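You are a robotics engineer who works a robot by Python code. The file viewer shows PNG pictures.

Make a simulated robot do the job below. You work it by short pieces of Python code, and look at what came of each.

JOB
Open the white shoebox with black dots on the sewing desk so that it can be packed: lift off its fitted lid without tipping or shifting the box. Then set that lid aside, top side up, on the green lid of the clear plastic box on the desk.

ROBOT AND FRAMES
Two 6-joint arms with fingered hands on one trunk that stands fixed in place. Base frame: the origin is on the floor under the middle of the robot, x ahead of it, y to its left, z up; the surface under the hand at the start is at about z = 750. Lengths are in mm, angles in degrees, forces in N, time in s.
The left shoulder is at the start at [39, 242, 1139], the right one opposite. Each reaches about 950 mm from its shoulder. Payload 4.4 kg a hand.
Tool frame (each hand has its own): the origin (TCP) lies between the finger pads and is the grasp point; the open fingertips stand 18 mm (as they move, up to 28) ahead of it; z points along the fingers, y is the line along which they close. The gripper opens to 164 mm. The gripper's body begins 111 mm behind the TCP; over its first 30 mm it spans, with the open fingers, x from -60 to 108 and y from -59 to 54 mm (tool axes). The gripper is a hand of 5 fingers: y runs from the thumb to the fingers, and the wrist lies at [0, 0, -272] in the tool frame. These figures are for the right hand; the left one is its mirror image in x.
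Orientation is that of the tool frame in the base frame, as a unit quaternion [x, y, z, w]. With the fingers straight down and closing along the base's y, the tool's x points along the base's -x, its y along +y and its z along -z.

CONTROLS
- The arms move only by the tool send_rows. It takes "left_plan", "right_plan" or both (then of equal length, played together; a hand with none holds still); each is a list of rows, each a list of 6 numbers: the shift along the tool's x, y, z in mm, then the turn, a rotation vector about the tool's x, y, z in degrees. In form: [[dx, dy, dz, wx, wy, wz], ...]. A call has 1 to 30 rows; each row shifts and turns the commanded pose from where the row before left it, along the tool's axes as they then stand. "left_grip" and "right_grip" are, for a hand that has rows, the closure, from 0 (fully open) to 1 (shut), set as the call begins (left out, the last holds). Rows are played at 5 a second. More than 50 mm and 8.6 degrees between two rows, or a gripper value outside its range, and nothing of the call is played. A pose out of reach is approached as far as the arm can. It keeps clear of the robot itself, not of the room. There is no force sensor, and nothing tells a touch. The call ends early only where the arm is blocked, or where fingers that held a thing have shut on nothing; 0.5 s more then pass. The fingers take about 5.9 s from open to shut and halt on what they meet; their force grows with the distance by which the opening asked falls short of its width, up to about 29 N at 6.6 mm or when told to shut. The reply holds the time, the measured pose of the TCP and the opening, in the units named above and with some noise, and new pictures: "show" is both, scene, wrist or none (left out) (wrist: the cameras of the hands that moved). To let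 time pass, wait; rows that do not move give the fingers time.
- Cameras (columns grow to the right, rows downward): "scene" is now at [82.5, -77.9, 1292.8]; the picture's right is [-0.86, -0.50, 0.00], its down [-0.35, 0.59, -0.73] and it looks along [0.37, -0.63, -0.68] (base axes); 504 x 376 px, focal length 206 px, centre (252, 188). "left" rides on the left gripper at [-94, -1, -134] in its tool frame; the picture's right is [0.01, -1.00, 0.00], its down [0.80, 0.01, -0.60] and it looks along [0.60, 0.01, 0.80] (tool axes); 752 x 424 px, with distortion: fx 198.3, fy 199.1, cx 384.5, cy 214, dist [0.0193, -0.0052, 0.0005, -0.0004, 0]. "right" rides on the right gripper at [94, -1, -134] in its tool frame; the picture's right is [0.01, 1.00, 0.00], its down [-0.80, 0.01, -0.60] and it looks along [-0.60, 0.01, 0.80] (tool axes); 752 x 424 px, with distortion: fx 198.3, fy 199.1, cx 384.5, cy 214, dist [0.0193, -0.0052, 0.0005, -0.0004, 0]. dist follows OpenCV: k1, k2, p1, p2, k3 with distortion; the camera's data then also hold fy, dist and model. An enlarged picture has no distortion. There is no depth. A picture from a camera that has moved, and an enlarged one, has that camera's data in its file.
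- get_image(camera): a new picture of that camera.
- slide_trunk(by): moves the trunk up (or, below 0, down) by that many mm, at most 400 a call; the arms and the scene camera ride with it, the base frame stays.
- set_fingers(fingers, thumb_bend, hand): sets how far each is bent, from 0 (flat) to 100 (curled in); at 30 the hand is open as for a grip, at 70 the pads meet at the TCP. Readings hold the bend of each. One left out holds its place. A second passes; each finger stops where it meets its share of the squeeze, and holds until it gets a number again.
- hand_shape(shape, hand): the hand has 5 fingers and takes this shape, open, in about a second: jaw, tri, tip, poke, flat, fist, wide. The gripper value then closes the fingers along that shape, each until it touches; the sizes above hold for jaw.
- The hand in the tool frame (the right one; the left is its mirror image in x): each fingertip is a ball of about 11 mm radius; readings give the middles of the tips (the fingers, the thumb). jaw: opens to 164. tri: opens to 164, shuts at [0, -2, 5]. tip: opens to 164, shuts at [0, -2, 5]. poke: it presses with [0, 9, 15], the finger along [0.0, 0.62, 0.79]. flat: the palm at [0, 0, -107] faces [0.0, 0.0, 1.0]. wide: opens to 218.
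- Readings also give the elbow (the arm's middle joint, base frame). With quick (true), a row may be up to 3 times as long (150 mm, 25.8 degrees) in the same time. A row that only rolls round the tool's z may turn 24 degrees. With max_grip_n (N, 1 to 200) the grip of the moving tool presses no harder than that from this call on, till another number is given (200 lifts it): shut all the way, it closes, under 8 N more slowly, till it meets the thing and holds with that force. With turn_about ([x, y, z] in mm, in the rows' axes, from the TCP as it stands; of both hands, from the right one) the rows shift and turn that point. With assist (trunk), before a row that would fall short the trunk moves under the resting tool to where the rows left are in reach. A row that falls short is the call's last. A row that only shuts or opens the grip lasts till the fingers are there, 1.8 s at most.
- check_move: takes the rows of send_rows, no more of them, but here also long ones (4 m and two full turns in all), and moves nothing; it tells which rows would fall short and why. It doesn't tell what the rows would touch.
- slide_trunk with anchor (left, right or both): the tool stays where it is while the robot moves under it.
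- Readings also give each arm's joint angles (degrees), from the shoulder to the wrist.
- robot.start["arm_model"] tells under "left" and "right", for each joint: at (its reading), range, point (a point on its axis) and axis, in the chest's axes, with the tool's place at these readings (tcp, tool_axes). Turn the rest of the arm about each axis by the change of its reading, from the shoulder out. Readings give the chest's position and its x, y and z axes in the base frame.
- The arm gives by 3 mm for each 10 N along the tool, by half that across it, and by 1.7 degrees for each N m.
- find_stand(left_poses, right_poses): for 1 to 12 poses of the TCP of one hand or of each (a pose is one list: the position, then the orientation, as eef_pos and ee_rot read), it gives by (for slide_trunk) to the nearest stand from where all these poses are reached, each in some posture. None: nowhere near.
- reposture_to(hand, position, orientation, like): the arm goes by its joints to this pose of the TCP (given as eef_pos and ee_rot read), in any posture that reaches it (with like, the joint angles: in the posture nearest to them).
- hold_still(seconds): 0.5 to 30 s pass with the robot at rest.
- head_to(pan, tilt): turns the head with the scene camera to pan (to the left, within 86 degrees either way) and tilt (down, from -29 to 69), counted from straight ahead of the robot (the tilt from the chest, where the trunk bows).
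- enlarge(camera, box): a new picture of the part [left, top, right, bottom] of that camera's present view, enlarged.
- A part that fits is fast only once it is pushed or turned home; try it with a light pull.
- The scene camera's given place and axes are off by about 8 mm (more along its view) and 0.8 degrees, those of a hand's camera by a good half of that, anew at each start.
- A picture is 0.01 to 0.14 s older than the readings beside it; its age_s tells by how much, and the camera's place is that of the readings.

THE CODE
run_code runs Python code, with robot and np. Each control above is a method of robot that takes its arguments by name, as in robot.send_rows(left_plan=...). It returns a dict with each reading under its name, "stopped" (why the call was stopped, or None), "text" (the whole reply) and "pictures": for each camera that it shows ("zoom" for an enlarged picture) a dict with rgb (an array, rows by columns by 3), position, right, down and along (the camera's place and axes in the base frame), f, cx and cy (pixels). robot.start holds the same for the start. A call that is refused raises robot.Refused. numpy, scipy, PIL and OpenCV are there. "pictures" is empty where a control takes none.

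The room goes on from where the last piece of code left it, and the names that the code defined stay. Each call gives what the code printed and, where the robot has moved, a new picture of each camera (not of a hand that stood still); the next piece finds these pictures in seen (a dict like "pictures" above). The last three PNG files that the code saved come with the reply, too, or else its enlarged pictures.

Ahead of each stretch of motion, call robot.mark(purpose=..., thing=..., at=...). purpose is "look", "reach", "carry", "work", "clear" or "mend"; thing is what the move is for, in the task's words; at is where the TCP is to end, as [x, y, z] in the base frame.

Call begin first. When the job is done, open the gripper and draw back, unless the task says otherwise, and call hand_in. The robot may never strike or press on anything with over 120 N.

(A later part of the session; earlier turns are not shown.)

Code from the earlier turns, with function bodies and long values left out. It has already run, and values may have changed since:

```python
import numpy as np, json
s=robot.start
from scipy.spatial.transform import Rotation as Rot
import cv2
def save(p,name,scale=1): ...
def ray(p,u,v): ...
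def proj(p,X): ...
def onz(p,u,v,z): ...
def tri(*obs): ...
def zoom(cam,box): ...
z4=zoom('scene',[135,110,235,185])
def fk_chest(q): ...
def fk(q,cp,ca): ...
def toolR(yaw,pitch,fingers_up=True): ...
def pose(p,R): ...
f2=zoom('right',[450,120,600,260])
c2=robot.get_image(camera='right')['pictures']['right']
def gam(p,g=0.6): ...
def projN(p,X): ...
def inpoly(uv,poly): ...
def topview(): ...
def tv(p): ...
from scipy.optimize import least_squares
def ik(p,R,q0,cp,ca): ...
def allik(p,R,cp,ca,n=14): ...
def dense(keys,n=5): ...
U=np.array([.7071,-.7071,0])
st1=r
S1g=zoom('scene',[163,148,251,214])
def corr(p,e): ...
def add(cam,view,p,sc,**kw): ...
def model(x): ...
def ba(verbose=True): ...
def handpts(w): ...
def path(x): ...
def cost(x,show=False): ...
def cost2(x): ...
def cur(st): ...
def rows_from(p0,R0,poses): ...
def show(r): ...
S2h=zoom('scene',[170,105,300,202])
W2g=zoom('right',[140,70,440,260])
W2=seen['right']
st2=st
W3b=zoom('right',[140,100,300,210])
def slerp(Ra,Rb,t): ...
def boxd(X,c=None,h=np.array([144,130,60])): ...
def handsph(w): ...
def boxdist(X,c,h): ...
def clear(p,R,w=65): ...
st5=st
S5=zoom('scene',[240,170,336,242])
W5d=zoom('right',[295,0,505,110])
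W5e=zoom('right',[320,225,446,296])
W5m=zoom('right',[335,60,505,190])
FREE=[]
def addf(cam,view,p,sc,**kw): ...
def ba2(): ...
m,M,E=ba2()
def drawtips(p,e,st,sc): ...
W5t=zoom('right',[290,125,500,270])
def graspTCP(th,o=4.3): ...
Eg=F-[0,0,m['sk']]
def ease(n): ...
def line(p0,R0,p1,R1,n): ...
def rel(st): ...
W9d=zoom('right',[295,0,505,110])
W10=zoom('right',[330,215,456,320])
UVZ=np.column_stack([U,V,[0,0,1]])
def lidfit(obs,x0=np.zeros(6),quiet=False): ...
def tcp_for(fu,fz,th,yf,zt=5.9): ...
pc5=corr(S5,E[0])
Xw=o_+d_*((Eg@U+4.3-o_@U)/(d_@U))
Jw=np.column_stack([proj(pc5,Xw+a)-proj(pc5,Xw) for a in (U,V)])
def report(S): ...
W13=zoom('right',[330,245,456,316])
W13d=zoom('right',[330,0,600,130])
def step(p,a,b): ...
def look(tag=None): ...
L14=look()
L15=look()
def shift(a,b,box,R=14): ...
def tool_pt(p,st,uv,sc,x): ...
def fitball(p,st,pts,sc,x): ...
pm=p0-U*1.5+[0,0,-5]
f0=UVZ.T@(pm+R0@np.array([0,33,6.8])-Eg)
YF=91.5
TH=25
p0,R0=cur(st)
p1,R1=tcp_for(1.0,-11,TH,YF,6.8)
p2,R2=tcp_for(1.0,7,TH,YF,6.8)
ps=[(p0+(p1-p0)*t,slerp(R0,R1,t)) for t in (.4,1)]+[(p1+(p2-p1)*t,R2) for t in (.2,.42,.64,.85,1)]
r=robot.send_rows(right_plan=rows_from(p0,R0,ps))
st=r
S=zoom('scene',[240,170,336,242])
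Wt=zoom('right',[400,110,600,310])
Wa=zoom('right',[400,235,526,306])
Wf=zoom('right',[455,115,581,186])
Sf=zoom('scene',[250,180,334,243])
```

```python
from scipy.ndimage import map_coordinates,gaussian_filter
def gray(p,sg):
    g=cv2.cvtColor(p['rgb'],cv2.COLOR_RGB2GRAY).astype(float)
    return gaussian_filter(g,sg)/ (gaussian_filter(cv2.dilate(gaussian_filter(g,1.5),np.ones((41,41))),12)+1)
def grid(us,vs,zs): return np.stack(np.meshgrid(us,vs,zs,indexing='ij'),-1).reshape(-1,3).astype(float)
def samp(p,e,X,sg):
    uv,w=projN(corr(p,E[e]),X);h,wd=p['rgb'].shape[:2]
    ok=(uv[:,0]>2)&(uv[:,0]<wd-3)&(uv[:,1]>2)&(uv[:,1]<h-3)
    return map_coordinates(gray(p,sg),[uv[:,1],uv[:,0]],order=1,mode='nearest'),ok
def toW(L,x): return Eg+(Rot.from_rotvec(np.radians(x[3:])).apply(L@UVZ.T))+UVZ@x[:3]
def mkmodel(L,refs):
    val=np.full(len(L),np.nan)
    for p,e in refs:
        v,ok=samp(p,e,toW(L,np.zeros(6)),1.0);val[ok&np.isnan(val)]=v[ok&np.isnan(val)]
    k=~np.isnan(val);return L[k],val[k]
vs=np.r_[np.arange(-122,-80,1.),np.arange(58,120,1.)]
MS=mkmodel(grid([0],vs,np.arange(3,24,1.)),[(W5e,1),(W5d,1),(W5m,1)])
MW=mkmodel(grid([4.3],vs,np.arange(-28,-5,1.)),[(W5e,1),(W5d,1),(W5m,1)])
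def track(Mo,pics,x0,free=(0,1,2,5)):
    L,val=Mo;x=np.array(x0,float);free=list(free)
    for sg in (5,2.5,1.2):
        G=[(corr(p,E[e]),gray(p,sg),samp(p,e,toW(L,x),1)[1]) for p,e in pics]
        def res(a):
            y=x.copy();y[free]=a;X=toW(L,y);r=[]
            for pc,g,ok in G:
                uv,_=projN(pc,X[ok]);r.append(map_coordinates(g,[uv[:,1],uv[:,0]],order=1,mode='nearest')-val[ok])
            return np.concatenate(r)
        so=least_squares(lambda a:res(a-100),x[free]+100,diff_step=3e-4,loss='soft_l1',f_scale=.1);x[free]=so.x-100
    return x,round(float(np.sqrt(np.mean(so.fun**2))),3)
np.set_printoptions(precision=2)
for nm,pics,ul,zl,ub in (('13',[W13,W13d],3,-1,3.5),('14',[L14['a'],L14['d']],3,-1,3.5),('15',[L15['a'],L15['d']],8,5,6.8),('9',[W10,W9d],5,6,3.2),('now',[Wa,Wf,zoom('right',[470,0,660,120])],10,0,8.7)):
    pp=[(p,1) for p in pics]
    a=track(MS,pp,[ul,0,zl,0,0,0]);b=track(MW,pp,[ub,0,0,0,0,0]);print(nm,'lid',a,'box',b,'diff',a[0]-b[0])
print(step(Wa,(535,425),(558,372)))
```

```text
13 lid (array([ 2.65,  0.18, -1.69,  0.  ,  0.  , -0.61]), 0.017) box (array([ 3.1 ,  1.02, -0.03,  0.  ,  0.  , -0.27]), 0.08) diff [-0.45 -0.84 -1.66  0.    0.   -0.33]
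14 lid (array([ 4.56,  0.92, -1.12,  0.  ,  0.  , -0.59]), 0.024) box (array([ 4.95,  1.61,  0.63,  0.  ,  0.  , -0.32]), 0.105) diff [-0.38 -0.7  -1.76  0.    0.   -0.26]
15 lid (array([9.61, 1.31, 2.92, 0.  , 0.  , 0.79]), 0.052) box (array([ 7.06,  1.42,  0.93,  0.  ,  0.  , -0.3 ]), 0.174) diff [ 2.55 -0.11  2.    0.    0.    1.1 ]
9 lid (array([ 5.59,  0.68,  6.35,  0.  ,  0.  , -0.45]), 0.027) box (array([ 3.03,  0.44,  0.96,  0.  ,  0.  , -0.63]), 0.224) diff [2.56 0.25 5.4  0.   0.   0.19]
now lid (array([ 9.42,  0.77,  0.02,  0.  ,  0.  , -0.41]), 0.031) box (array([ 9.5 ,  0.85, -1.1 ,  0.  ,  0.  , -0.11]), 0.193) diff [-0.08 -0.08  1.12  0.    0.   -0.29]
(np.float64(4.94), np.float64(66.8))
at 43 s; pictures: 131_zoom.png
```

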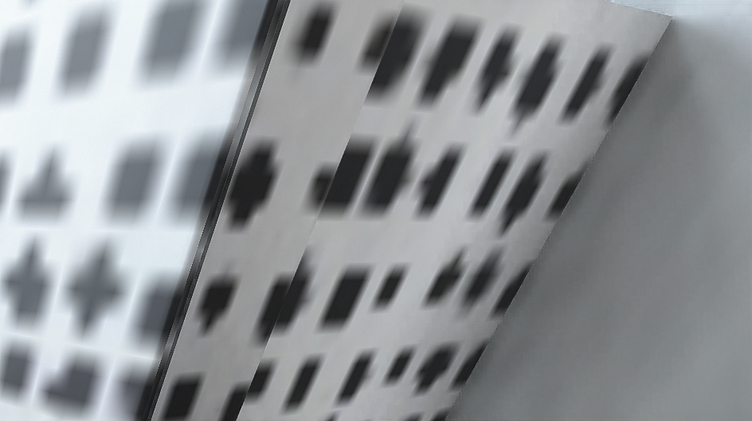

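```python
Wth=zoom('right',[205,170,331,241]);Wfi=zoom('right',[430,120,570,290])
stn=dict(st);stn['right_fingertips']=[[43,91.6,6.8],[14.3,91.6,6.8],[-14.3,91.6,6.8],[-43,91.6,6.8],[0,-95,3.2]]
st5n=dict(st5);st5n['right_fingertips']=[[43,43.6,6.8],[14.3,43.6,6.8],[-14.3,43.6,6.8],[-43,43.6,6.8],[0,-46.8,3.2]]
save(drawtips(Wth,E[1],stn,1.5),'a.png');save(drawtips(Wfi,E[1],stn,1.5),'b.png')
sn=dict(s);sn['right_fingertips']=[[43,93,6.8],[14.3,93,6.8],[-14.3,93,6.8],[-43,93,6.8],[0,-96.4,3.2]]
s1n=dict(st1);s1n['right_fingertips']=sn['right_fingertips']
save(np.vstack([drawtips(S1g,E[0],s1n,2)[:250],drawtips(z4,E[0],sn,2)[200:600],drawtips(S2h,E[0],st2,2)[450:]]),'c.png')
for p,t in ((Wth,st),(W5t,st5),(c2,s),(L15['t'],None)):
    if t is None: continue
    p0,R0=cur(t);print(R0.T@(p['position']-p0),R0.T@(corr(p,E[1])['position']-p0))
```

```text
[  94.41    0.52 -135.49] [  93.78   -2.15 -132.25]
[  93.93    0.27 -135.63] [  93.3    -2.41 -132.4 ]
[  95.77   -1.2  -133.91] [  95.14   -3.87 -130.67]
at 43 s; pictures: a.png, b.png, c.png
```

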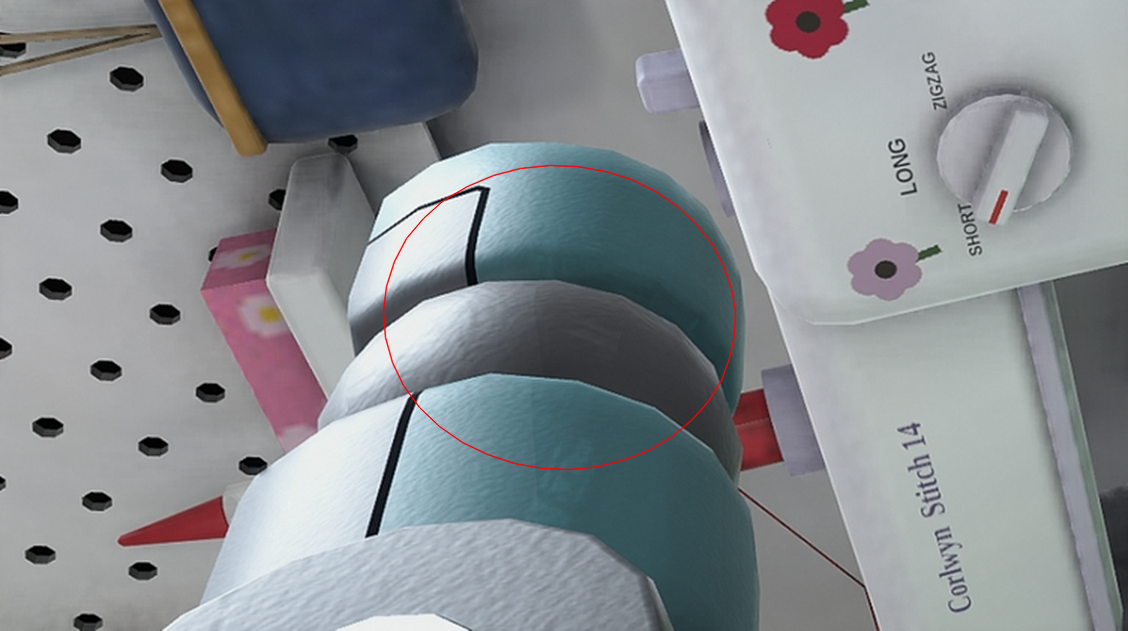

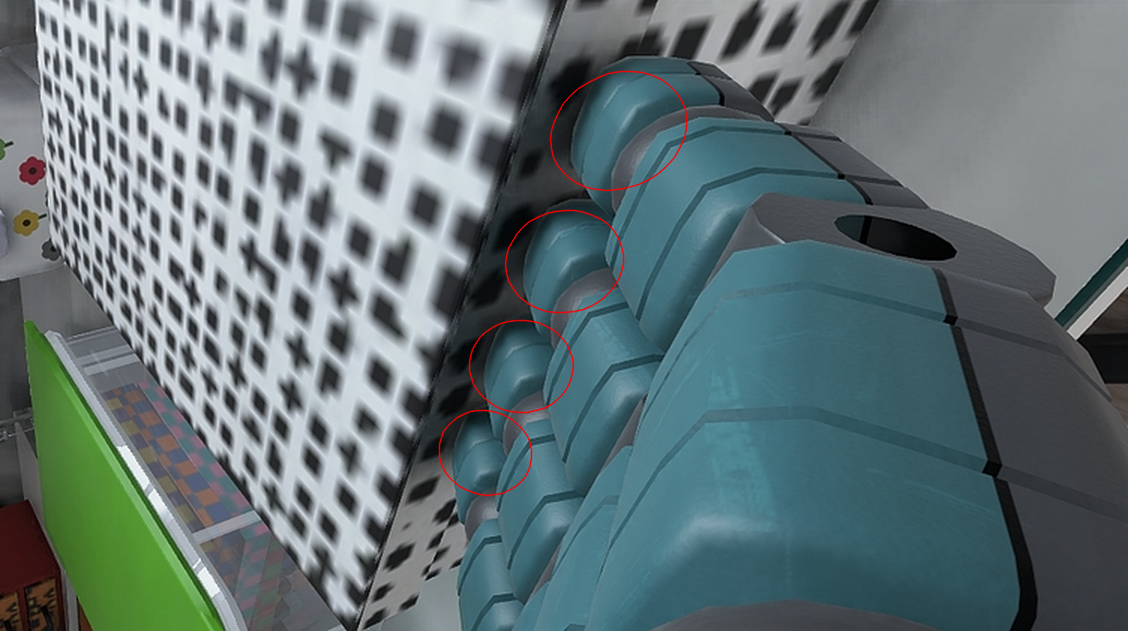

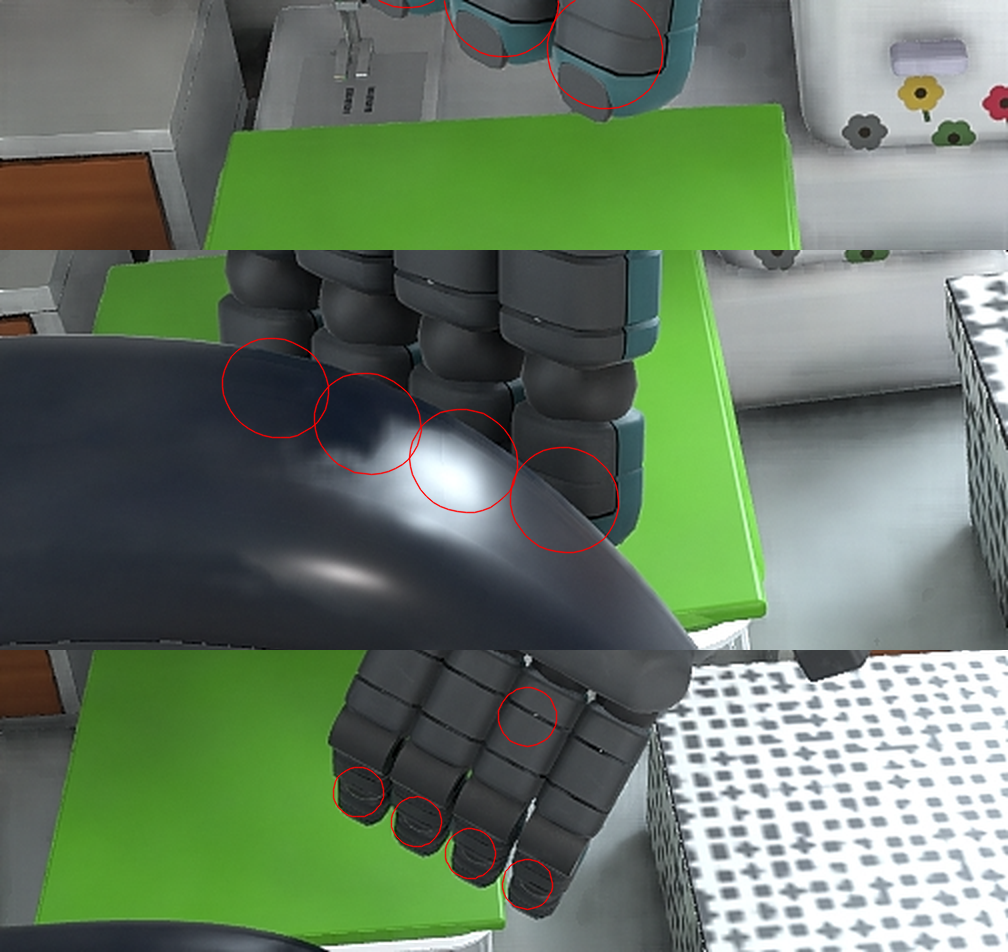

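```python
def fpos(st,yf=None,zt=6.8):
    p,R=cur(st);return UVZ.T@(p+R@np.array([0,YF if yf is None else yf,zt])-Eg)
p0,R0=cur(st);print(fpos(st))
ps=[tcp_for(u_,z_,TH,YF,6.8) for u_,z_ in ((0.5,6),(0,0),(0,-6),(0.7,-11),(2.5,-13),(4.0,-13),(4.6,-12.5))]
robot.mark(purpose='mend',thing='lid of the dotted shoebox',at=[float(x) for x in ps[-1][0]])
r=robot.send_rows(right_plan=rows_from(p0,R0,ps));show(r);st=r;rel(st)
def wlook(x0):
    pics=[zoom('right',[390,225,540,320]),zoom('right',[450,0,680,130])]
    a=track(MS,[(p,1) for p in pics],x0)
    pc=pics[0];Rc=np.column_stack([pc['right'],pc['down'],pc['along']])
    print('lid',a,'cam',UVZ.T@(pc['position']-Eg))
    return pics
S=zoom('scene',[240,170,336,242]);report(S);pics=wlook([9.4,0.8,0,0,0,-.4]);print('cam before',UVZ.T@(Wa['position']-Eg))
Wt=zoom('right',[420,110,600,290]);save(gam(Wt,.7),'a.png',1.5)
```

```text
[ 1.75 -1.47  8.78]
{'stopped': None, 'clock': 44.1, 'right_eef_pos': [291.2, -647.2, 914.4], 'right_ee_rot': [-0.321, 0.778, -0.5, 0.204], 'right_gripper_width': 161.1, 'right_bend': [31.0, 31.0], 'right_fingertips': [[42.6, 91.8, 7.1], [13.8, 91.5, 5.9], [-14.3, 91.9, 6.8], [-42.5, 91.8, 7.2], [0.2, -95.7, 3.3]], 'right_joint angles': [-47.4, 61.2, 0.0, 123.3, -30.1, -55.6, -73.2], 'right_elbow': [-160.5, -531.3, 1194.7], 'chest position': [4.6, -1.0, 1298.5]}
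tcp [ 291.2 -647.2  914.4] yaw -45.38 pitch 24.63 roll 0.20 tips(u,v,z) [[3.8, 41.4, -12.9], [2.9, 12.6, -12.2], [3.7, -15.5, -13.1], [4.3, -43.7, -13.2], [78.7, -1.3, 159.0]]
box mm (u,v) [ 8.72 -0.5 ] lid [ 9.22 -0.34] bg [ 0.5  -0.25]
lid (array([ 9.58,  0.79,  0.94,  0.  ,  0.  , -0.46]), 0.035) cam [-86.84  93.65 129.77]
cam before [-88.89  93.86 150.67]
at 44 s; pictures: scene, right, a.png
```

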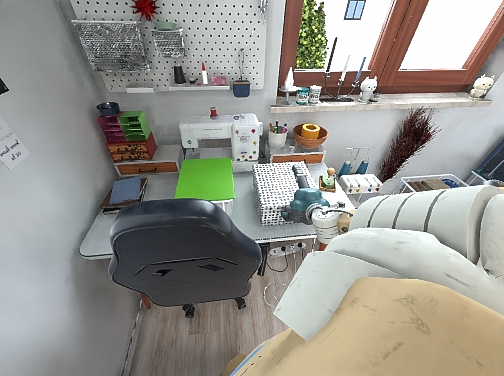

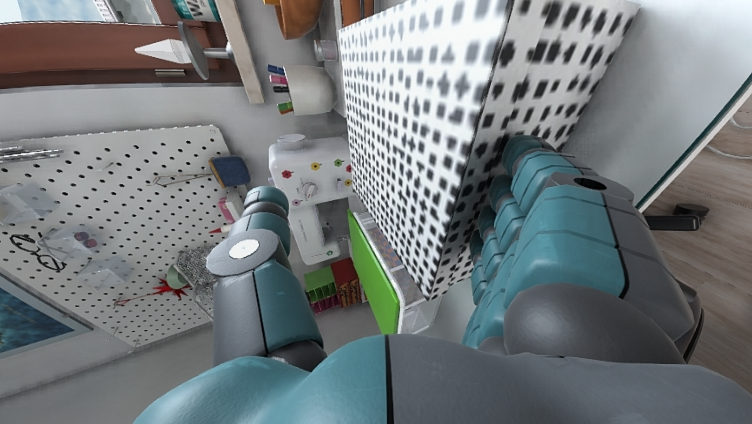

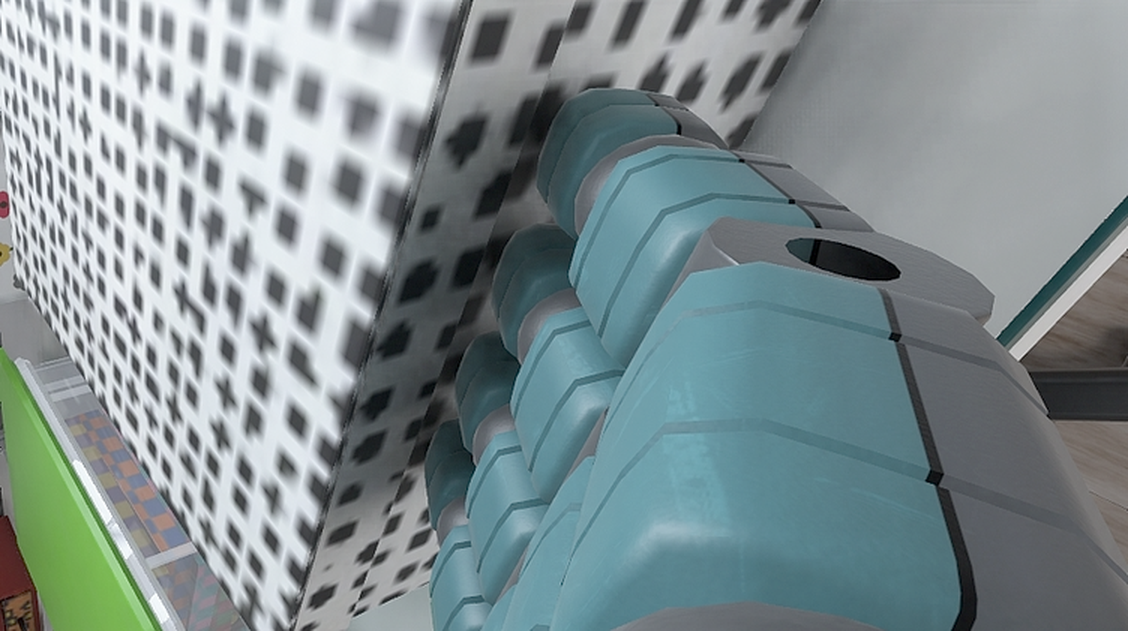

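```python
def deltas(lst,**kw):
    global st
    p0,R0=cur(st)
    r=robot.send_rows(right_plan=rows_from(p0,R0,[(p0+UVZ@np.array(d,float),R0) for d in lst]),**kw);show(r);st=r;rel(st)
deltas([(0.9,0,1.2),(1.6,0,3)])
S=zoom('scene',[240,170,336,242]);report(S);pics=wlook([9.4,0.8,0,0,0,-.4])
```

```text
{'stopped': None, 'clock': 44.8, 'right_eef_pos': [291.8, -649.7, 918.6], 'right_ee_rot': [-0.322, 0.778, -0.498, 0.204], 'right_gripper_width': 161.1, 'right_bend': [31.0, 31.0], 'right_fingertips': [[42.6, 91.8, 7.1], [13.8, 91.5, 5.9], [-14.3, 91.9, 6.8], [-42.5, 91.8, 7.2], [0.2, -95.7, 3.3]], 'right_joint angles': [-47.7, 62.7, 0.0, 123.6, -29.4, -56.2, -72.2], 'right_elbow': [-157.0, -537.0, 1201.3], 'chest position': [4.6, -1.0, 1298.5]}
tcp [ 291.8 -649.7  918.6] yaw -45.24 pitch 24.83 roll 0.19 tips(u,v,z) [[5.7, 42.8, -8.6], [4.9, 14.0, -7.9], [5.6, -14.1, -8.7], [6.1, -42.3, -8.9], [81.1, -0.0, 163.0]]
box mm (u,v) [ 8.68 -0.52] lid [ 9.22 -0.39] bg [ 0.49 -0.27]
lid (array([ 9.15,  0.95, -1.51,  0.  ,  0.  , -0.44]), 0.036) cam [-84.79  93.86 131.67]
at 45 s; pictures: scene, right, 141_zoom.png, 142_zoom.png, 143_zoom.png
```

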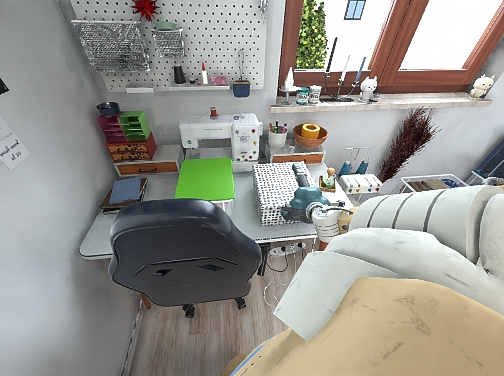

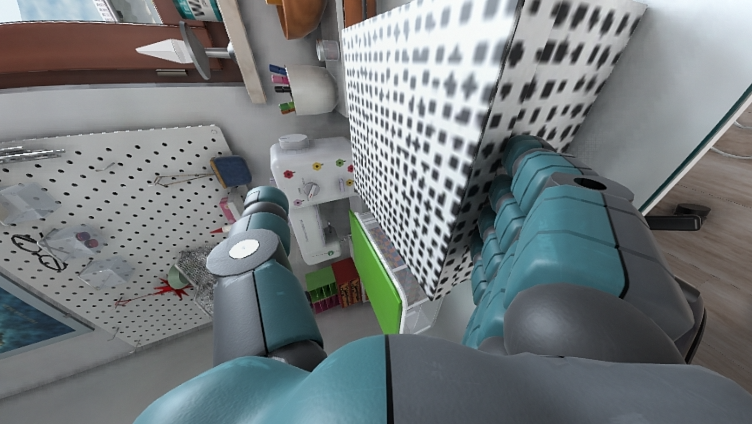

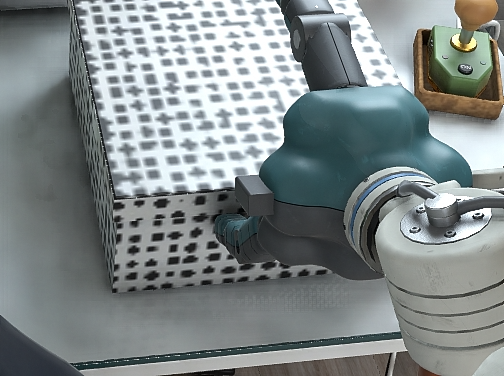

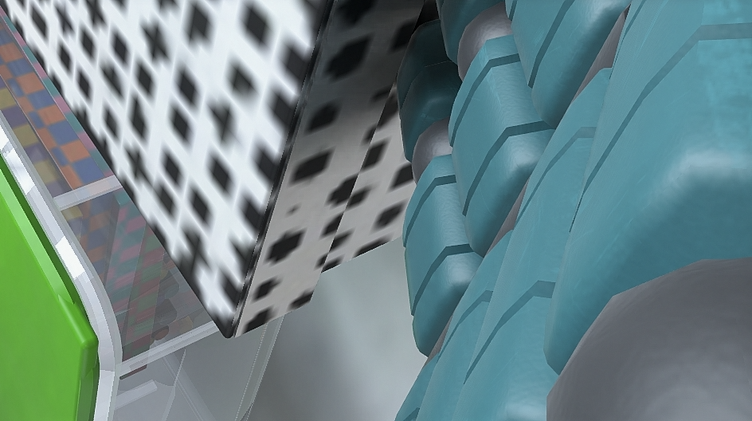

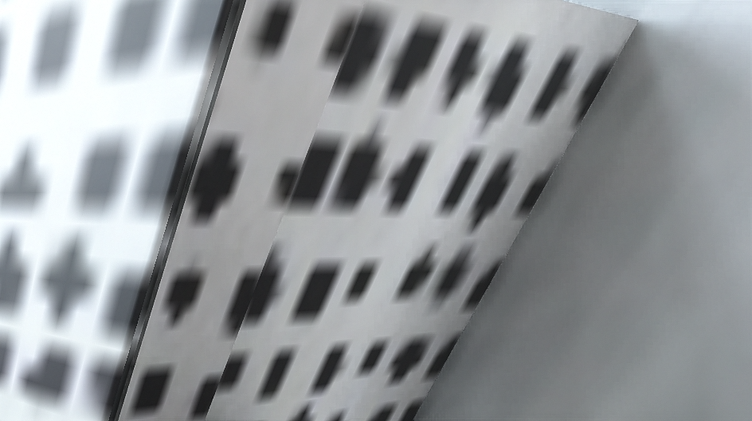

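```python
robot.mark(purpose='work',thing='lift the lid off the dotted shoebox',at=[float(x) for x in tcp_for(6,29,TH,YF,6.8)[0]])
deltas([(0.6,0,0.5)]+[(0.7,0,z_) for z_ in (1.5,2.7,4,5.4,6.8,8.2,9.5)])
S=zoom('scene',[240,170,336,242]);report(S);pics=wlook([10,0.8,7,0,0,-.4]);save(S,'a.png',2);save(pics[1],'b.png')
```

```text
{'stopped': None, 'clock': 46.7, 'right_eef_pos': [291.8, -650.5, 927.3], 'right_ee_rot': [-0.322, 0.779, -0.497, 0.205], 'right_gripper_width': 161.5, 'right_bend': [31.0, 31.0], 'right_fingertips': [[42.6, 91.8, 7.1], [13.8, 91.5, 5.9], [-14.3, 91.9, 6.8], [-42.5, 91.8, 7.2], [0.2, -95.7, 3.3]], 'right_joint angles': [-48.9, 66.4, 0.0, 125.0, -28.2, -58.0, -69.6], 'right_elbow': [-145.5, -549.6, 1218.6], 'chest position': [4.6, -1.0, 1298.5]}
tcp [ 291.8 -650.5  927.3] yaw -45.13 pitch 24.94 roll 0.04 tips(u,v,z) [[6.2, 43.1, 0.1], [5.3, 14.3, 0.8], [6.0, -13.8, 0.1], [6.4, -42.0, -0.0], [81.9, 0.8, 171.7]]
box mm (u,v) [ 9.05 -0.72] lid [16.97  1.07] bg [ 0.51 -0.27]
lid (array([10.66, -0.41,  9.34,  0.  ,  0.  , -0.38]), 0.044) cam [-84.01  92.94 143.97]
at 47 s; pictures: scene, right, a.png, b.png
```

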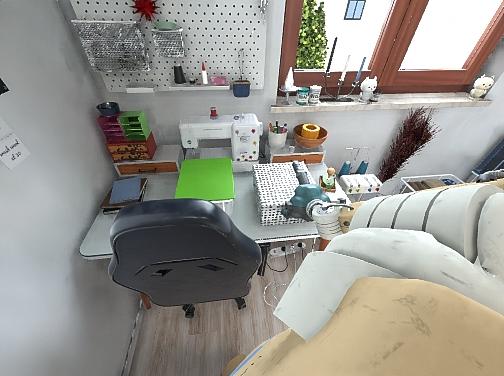

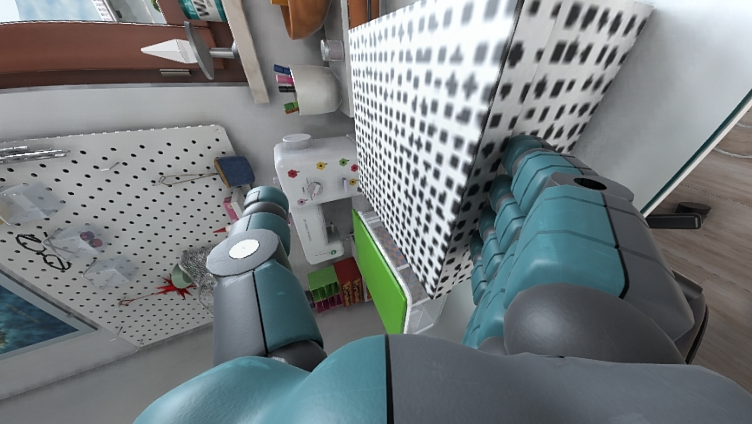

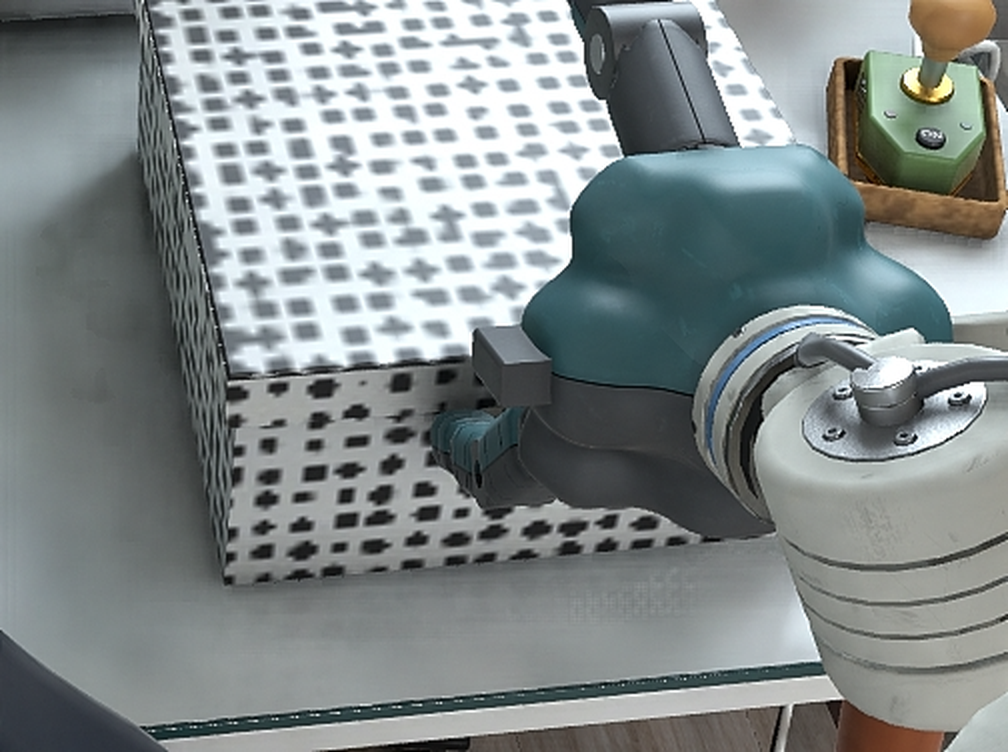

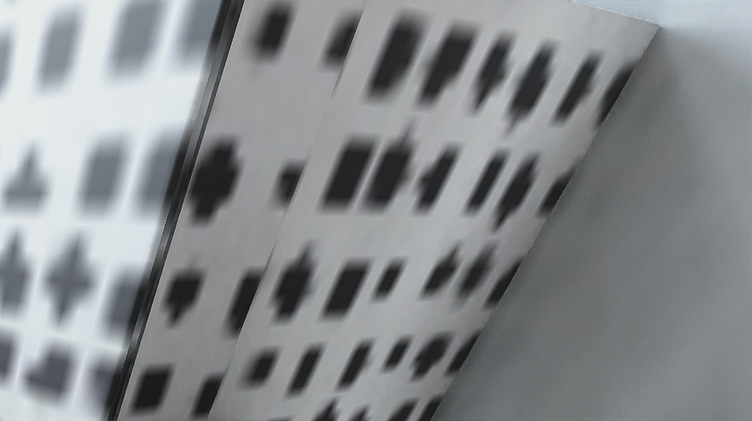

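```python
zs=np.linspace(0,31,17)[1:]
deltas([(max(0,z_-26)*0.2,0,z_) for z_ in zs])
S=zoom('scene',[240,170,336,242]);report(S);pics=wlook([11,0,39,0,0,-.4]);save(S,'a.png',2);save(pics[1],'b.png');save(gam(zoom('right',[400,110,600,310]),.7),'c.png',1.5)
```

```text
{'stopped': None, 'clock': 50.2, 'right_eef_pos': [292.8, -651.4, 957.6], 'right_ee_rot': [-0.322, 0.779, -0.497, 0.205], 'right_gripper_width': 161.5, 'right_bend': [31.0, 31.0], 'right_fingertips': [[42.6, 91.8, 7.1], [13.8, 91.5, 5.9], [-14.3, 91.9, 6.8], [-42.5, 91.8, 7.2], [0.2, -95.7, 3.3]], 'right_joint angles': [-54.3, 80.5, 0.0, 128.6, -25.4, -63.9, -57.6], 'right_elbow': [-105.6, -576.3, 1288.8], 'chest position': [5.0, -1.1, 1298.5]}
tcp [ 292.8 -651.4  957.6] yaw -45.13 pitch 24.94 roll 0.04 tips(u,v,z) [[7.5, 43.1, 30.4], [6.6, 14.2, 31.1], [7.3, -13.8, 30.4], [7.8, -42.0, 30.3], [83.2, 0.7, 202.0]]
box mm (u,v) [ 9.1 -1. ] lid [  5.58 -11.96] bg [ 0.87 -0.54]
lid (array([10.11,  0.87, 33.38,  0.  ,  0.  , -0.34]), 0.203) cam [-82.03  93.93 173.07]
at 50 s; pictures: scene, right, a.png, b.png, c.png
```

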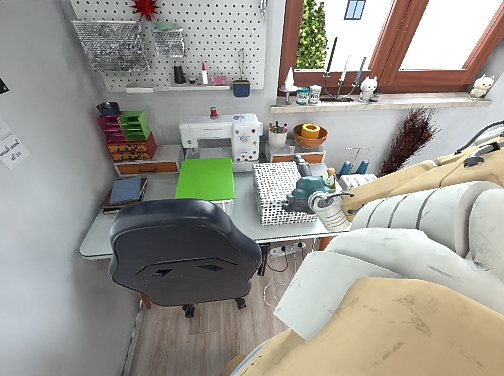

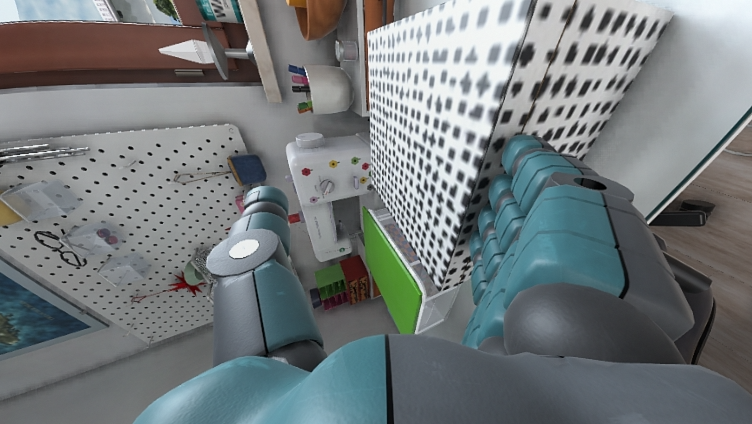

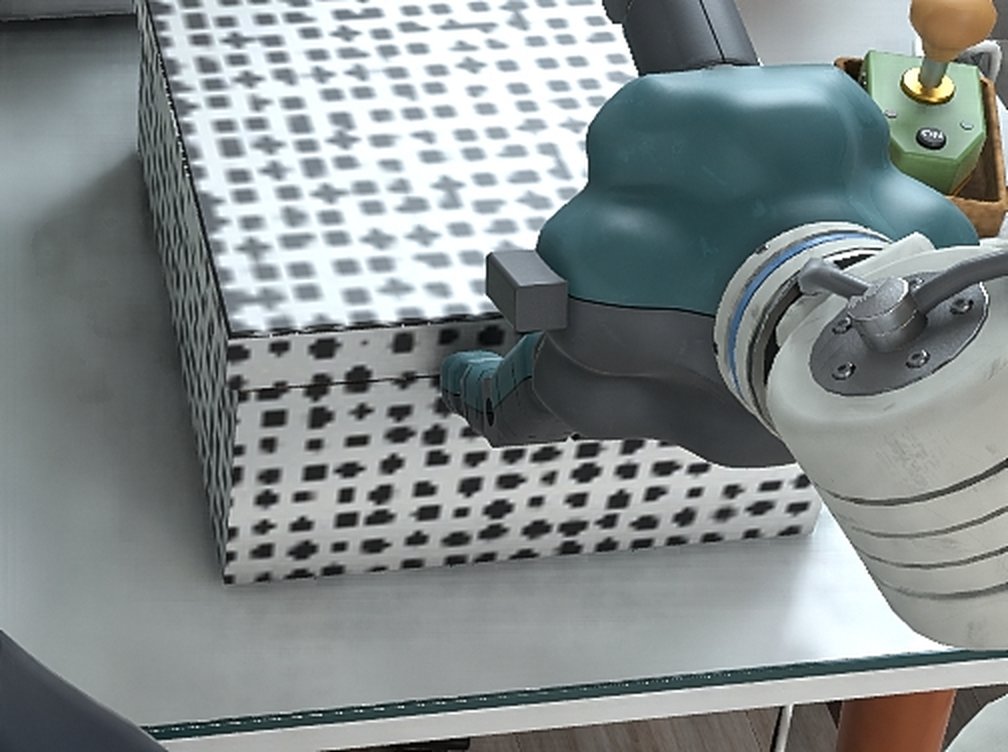

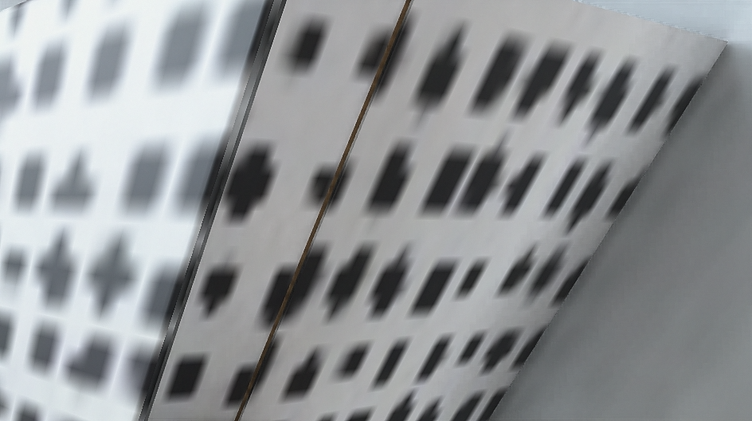

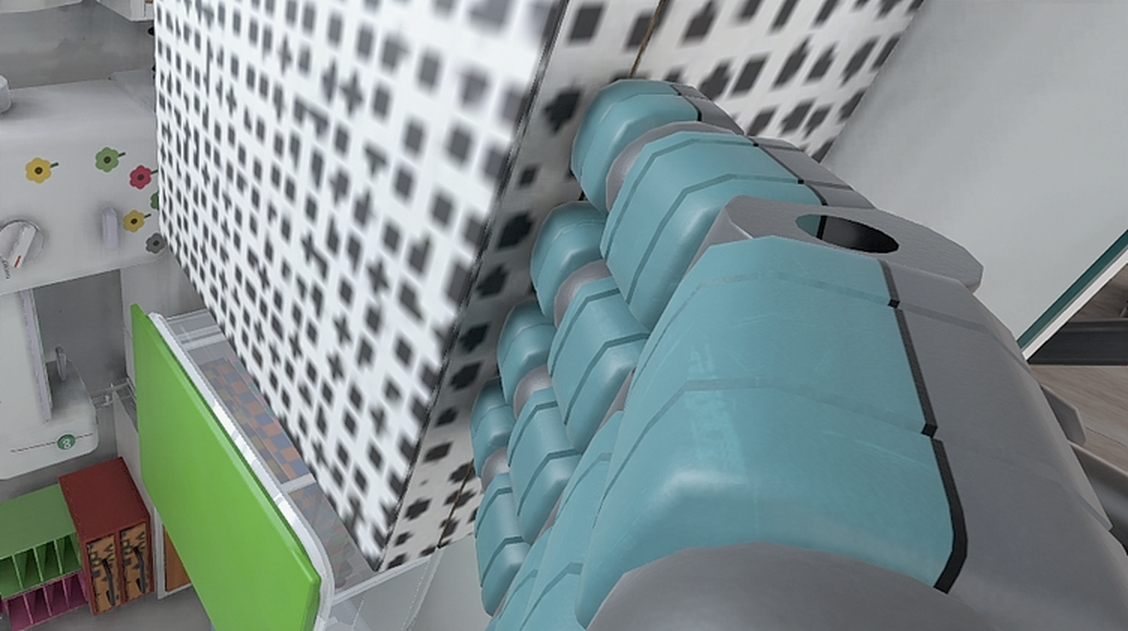

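```python
loc=lambda X: UVZ.T@(np.array(X)-Eg)
for k in ('Y','Gy','Rd','Gr'): print(k,loc(tri(*[(corr(o[2],E[o[0]]),o[4],o[5]) for o in FREE if o[3]==k])[0]))
print('machine base front',[loc(onz(corr(p,E[1]),u/1.5,v/1.5,m['z0'])) for p,u,v in ((W2g,210,168),(W2g,420,318),(W3b,708,217),(W3b,848,325))])
print('lid',track(MS,[(p,1) for p in pics],[15,0,25,4,4,-.4]))
Wn=zoom('right',[400,110,600,310])
print('GO',loc(tri((corr(S2h,E[0]),151/2,286/2),(corr(Wn,E[1]),66/1.5,442/1.5))[0]),'green',[loc(M[k]) for k in ('GA','GB','GC','GD')])
pc=corr(pics[1],E[1])
for uv in ((411,0),(240,420)):
    o_,d_=ray(pc,*uv);print('rim',loc(o_+d_*((Eg@U+13.55-o_@U)/(d_@U))))
# finger links in the tool frame, with the camera placed by the contact at the wall
CAMT=np.array([93.8,-3.6,-129.2])
def tray(p,t,uv,sc):
    return cur(t)[1].T@ray(corr(p,E[1]),uv[0]/sc,uv[1]/sc)[1]
def ball(p,t,pts,sc,x):
    ds=[tray(p,t,uv,sc) for uv in pts]
    return least_squares(lambda a:[np.linalg.norm(np.cross(np.array([x,a[0],a[1]])-CAMT,d))-a[2] for d in ds]+[.3*(a[2]-11.5)],[60,-15,11]).x
print('DIP',ball(f2,s,[(448,205),(452,170),(470,140),(510,118),(555,112)],1.3,43),ball(Wf,st,[(520,555),(519,460),(540,405),(610,342),(700,300),(780,295),(865,322)],1.5,43),ball(W5t,st5,[(870,240),(854,195),(865,145),(895,112),(935,97),(985,103)],1.5,43))
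for p,t,uv,sc in ((Wn,st,(848,235),1.5),(W2,st2,(573,179),1)):
    d=tray(p,t,uv,sc);print('PIP',[CAMT+d*(x-CAMT[0])/d[0] for x in (56,57)])
save(zoom('scene',[225,140,335,222]),'a.png',2)
```

```text
Y [ 400.99 -165.64   12.17]
Gy [ 401.48 -192.3    -8.13]
Rd [ 402.97 -125.62    3.07]
Gr [ 401.13 -106.1    31.67]
machine base front [array([ 403.19, -137.25,  -91.55]), array([ 405.3 , -256.04,  -91.55]), array([ 401.08, -207.6 ,  -91.55]), array([ 401.04, -266.  ,  -91.55])]
lid (array([15.6 ,  0.73, 23.46,  4.  ,  4.  , -0.29]), 0.035)
GO [ 425.52 -432.43   95.57] green [array([  72.04, -231.49,   29.85]), array([ 370.15, -230.95,   29.85]), array([ 370.58, -471.17,   29.85]), array([  72.48, -471.71,   29.85])]
rim [ 13.55 121.59  24.12]
rim [13.55 58.3  23.79]
DIP [91.26 24.53 16.7 ] [ 89.06 -16.07  11.95] [ 58.17 -10.94  11.84]
PIP [array([ 56.  ,  80.88, -56.89]), array([ 57.  ,  78.64, -58.81])]
PIP [array([ 56.  ,  76.43, -52.82]), array([ 57.  ,  74.31, -54.84])]
at 50 s; pictures: a.png
```

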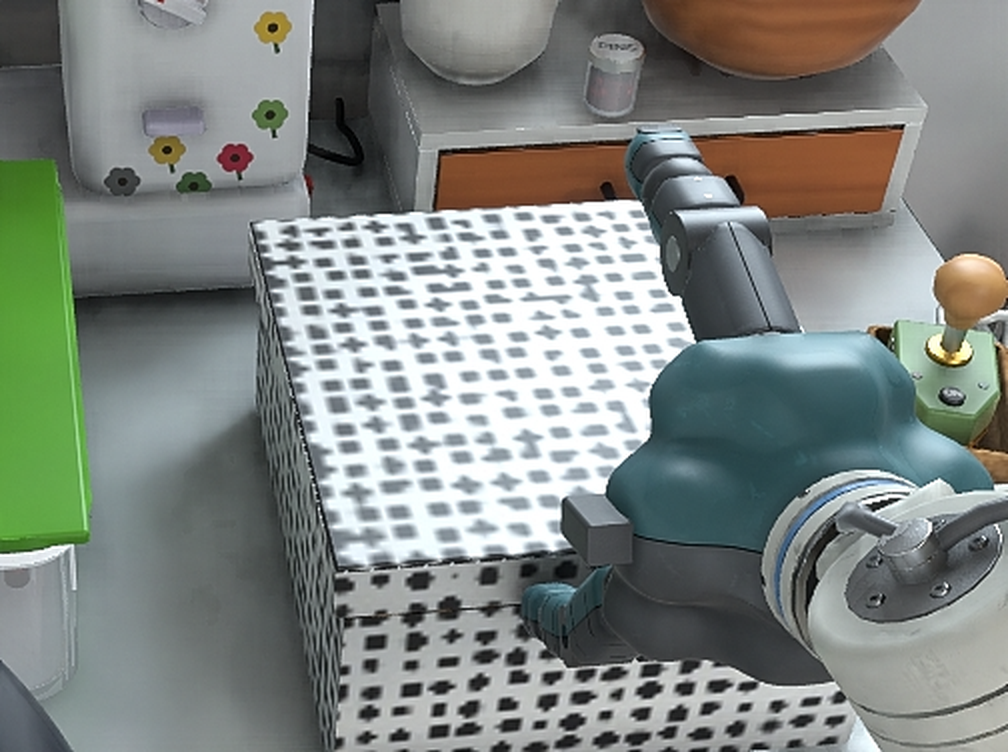

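```python
UO=3.0
def chain(uc,zc,th,J=((91.6,6.8,11),(89,-16,12),(79,-58.5,15),(45,-125,19))):
    t=np.radians(th);y=np.array([-np.sin(t),-np.cos(t)]);z=np.array([np.cos(t),-np.sin(t)]);J=np.array(J);out=[]
    for a,b in zip(J[:-1],J[1:]):
        for k in np.linspace(0,1,25):
            c=a*(1-k)+b*k;out.append(np.r_[np.array([uc,zc])+(c[0]-J[0,0])*y+(c[1]-J[0,1])*z,c[2]])
    return np.array(out)
def gap(C,pt): return round(float((np.linalg.norm(C[:,:2]-pt,axis=1)-C[:,2]).min()),1)
way=[(4.8,33,25),(6.5,36.5,24.7),(11,39,24.2),(17,39.5,23.6),(24,39,23),(31,38,22.3),(38,36.5,21.6),(45,35,20.9),(52,33.3,20.2),(58,31.7,19.6),(64,30,19),(69,28.5,18.5),(72,27.5,18.2),(74,27,18)]
print([gap(chain(*w),(16.3,24)) for w in way],[gap(chain(*w),(13.5,24)) for w in way[:3]])
way2=[(73.8,22,18),(75,17,18),(79,13.2,17.7),(85,11.3,17.2),(91,9,16.6),(96,6.5,16),(100,4.6,15.4),(101.5,4,15)]
print([(gap(chain(*w),(16.3,24)),gap(chain(*w),(85,24))) for w in way2])
p0,R0=cur(st);ps=[tcp_for(u_+UO,z_,t_,YF,6.8) for u_,z_,t_ in way]
robot.mark(purpose='work',thing='lift the lid off the dotted shoebox',at=[float(x) for x in ps[-1][0]])
r=robot.send_rows(right_plan=rows_from(p0,R0,ps));show(r);st=r;rel(st)
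def report(S):
    bg=np.array(shift(S5,S,(4,4,120,50))[:2]);bg2=shift(S5,S,(170,700,400,745));w=shift(S5,S,(245,500,400,590))
    pcs=corr(S,E[0]);pred=proj(pcs,Xw)-proj(pc5,Xw)
    print('box mm (u,v)',np.linalg.solve(Jw,np.array(w[:2])-[bg2[0],bg2[1]]),'raw',w,'bg',bg,bg2)
S=zoom('scene',[240,170,336,242]);report(S);pics=wlook([85,0,24,4.8,4.8,-.3]);save(zoom('scene',[225,140,345,230]),'a.png',2);save(gam(zoom('right',[400,0,700,310]),.7),'c.png',1.5)
```

```text
[3.6, 4.9, 4.9, 4.5, 5.9, 8.1, 9.7, 11.1, 12.6, 13.8, 14.8, 15.4, 15.7, 16.0] [1.5, 3.3, 4.2]
[(11.5, 0.4), (7.6, 1.2), (5.7, 1.4), (6.2, 0.4), (7.2, -0.1), (7.8, 0.2), (8.1, 0.5), (8.1, 0.4)]
{'stopped': None, 'clock': 53.3, 'right_eef_pos': [335.2, -693.1, 957.1], 'right_ee_rot': [-0.305, 0.748, -0.545, 0.225], 'right_gripper_width': 161.5, 'right_bend': [31.0, 31.0], 'right_fingertips': [[42.6, 91.8, 7.1], [13.8, 91.5, 5.9], [-14.3, 91.9, 6.8], [-42.5, 91.8, 7.2], [0.2, -95.7, 3.3]], 'right_joint angles': [-43.5, 69.2, 0.0, 118.4, -31.0, -56.9, -65.6], 'right_elbow': [-121.7, -561.0, 1221.3], 'chest position': [5.0, -1.2, 1298.4]}
tcp [ 335.2 -693.1  957.1] yaw -45.38 pitch 17.75 roll -0.24 tips(u,v,z) [[77.8, 42.0, 26.3], [77.0, 13.2, 27.1], [77.9, -14.9, 26.5], [78.6, -43.1, 26.6], [131.6, 0.8, 206.2]]
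box mm (u,v) [10.01 -5.09] raw [-2.72, -9.16, 0.98] bg [ 2.32 -0.63] [5.97, 0.12, 0.96]
lid (array([85.68,  0.96, 25.3 ,  4.8 ,  4.8 , -0.47]), 0.054) cam [-29.21  93.86 158.67]
at 53 s; pictures: scene, right, a.png, c.png
```

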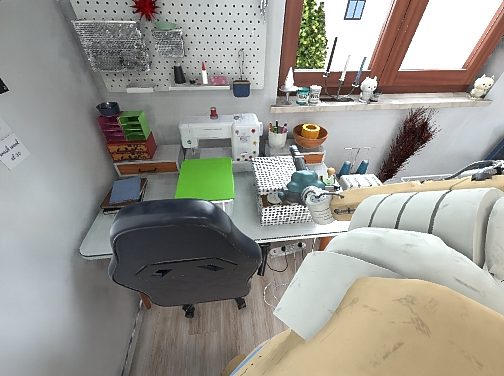

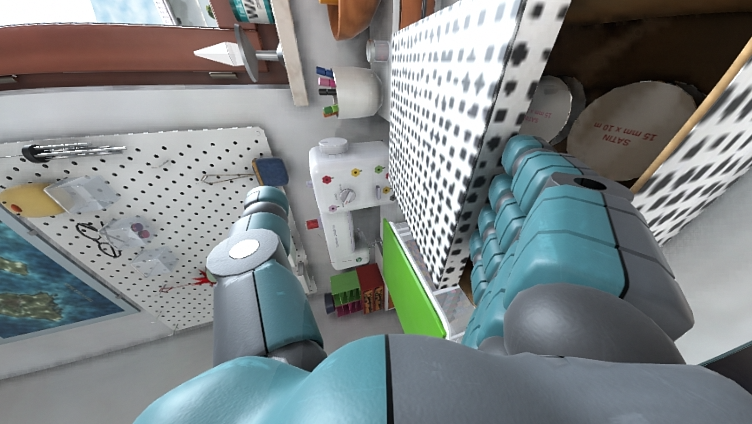

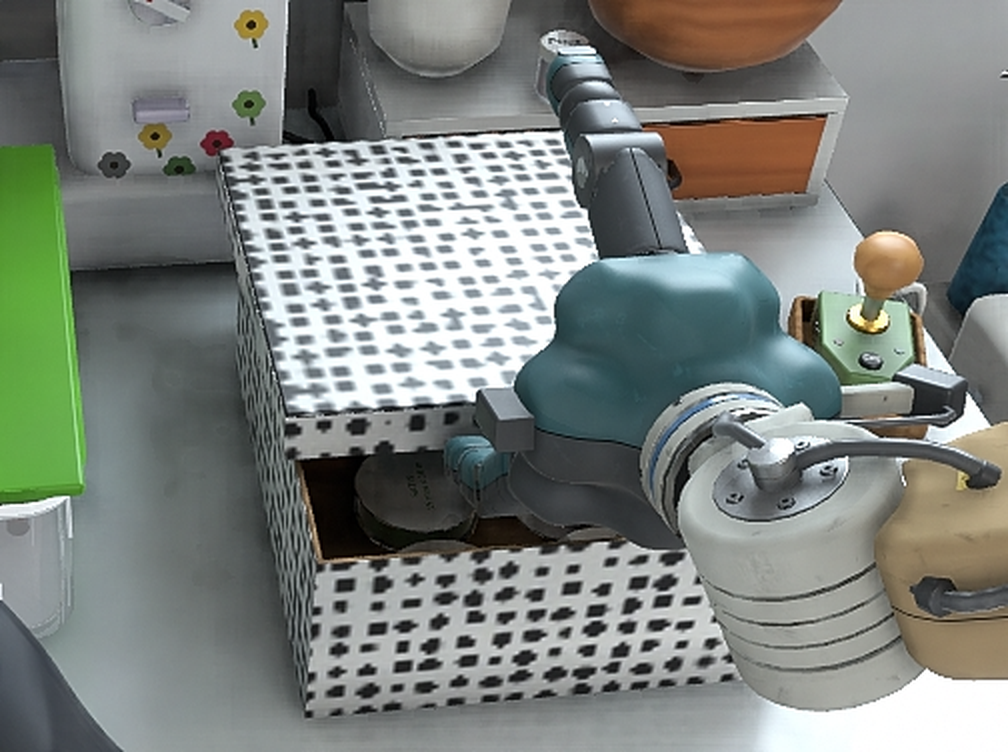

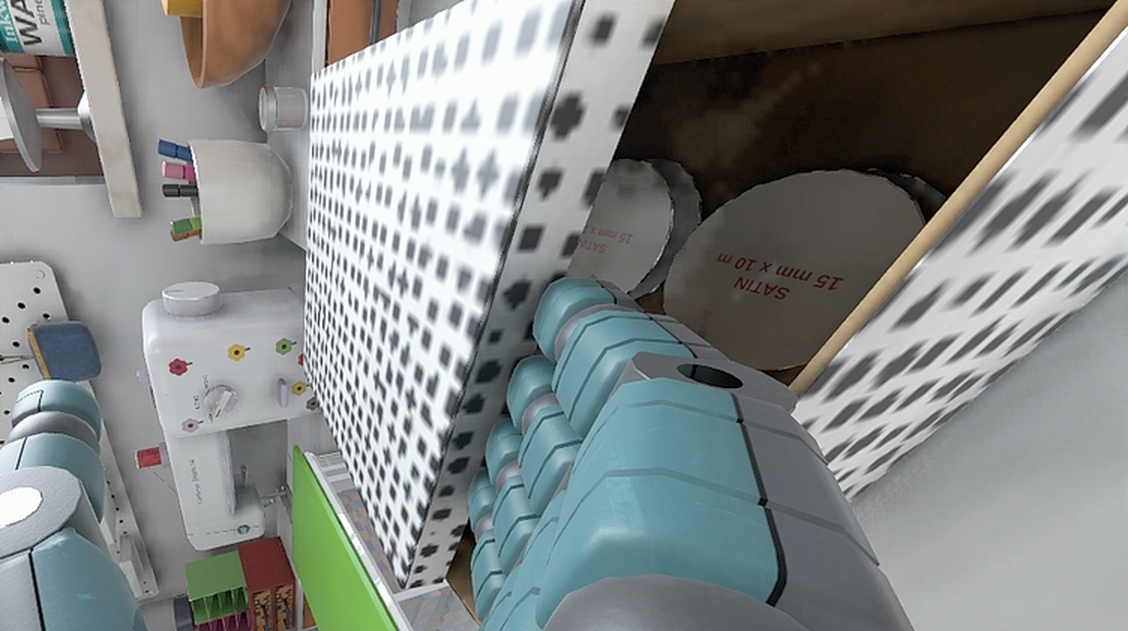

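```python
Wi=zoom('right',[510,40,730,200]);Si=zoom('scene',[245,165,329,228])
save(gam(Wi,.55),'a.png',1.5);save(gam(Si,.55),'b.png',2)
```

```text
at 53 s; pictures: a.png, b.png
```

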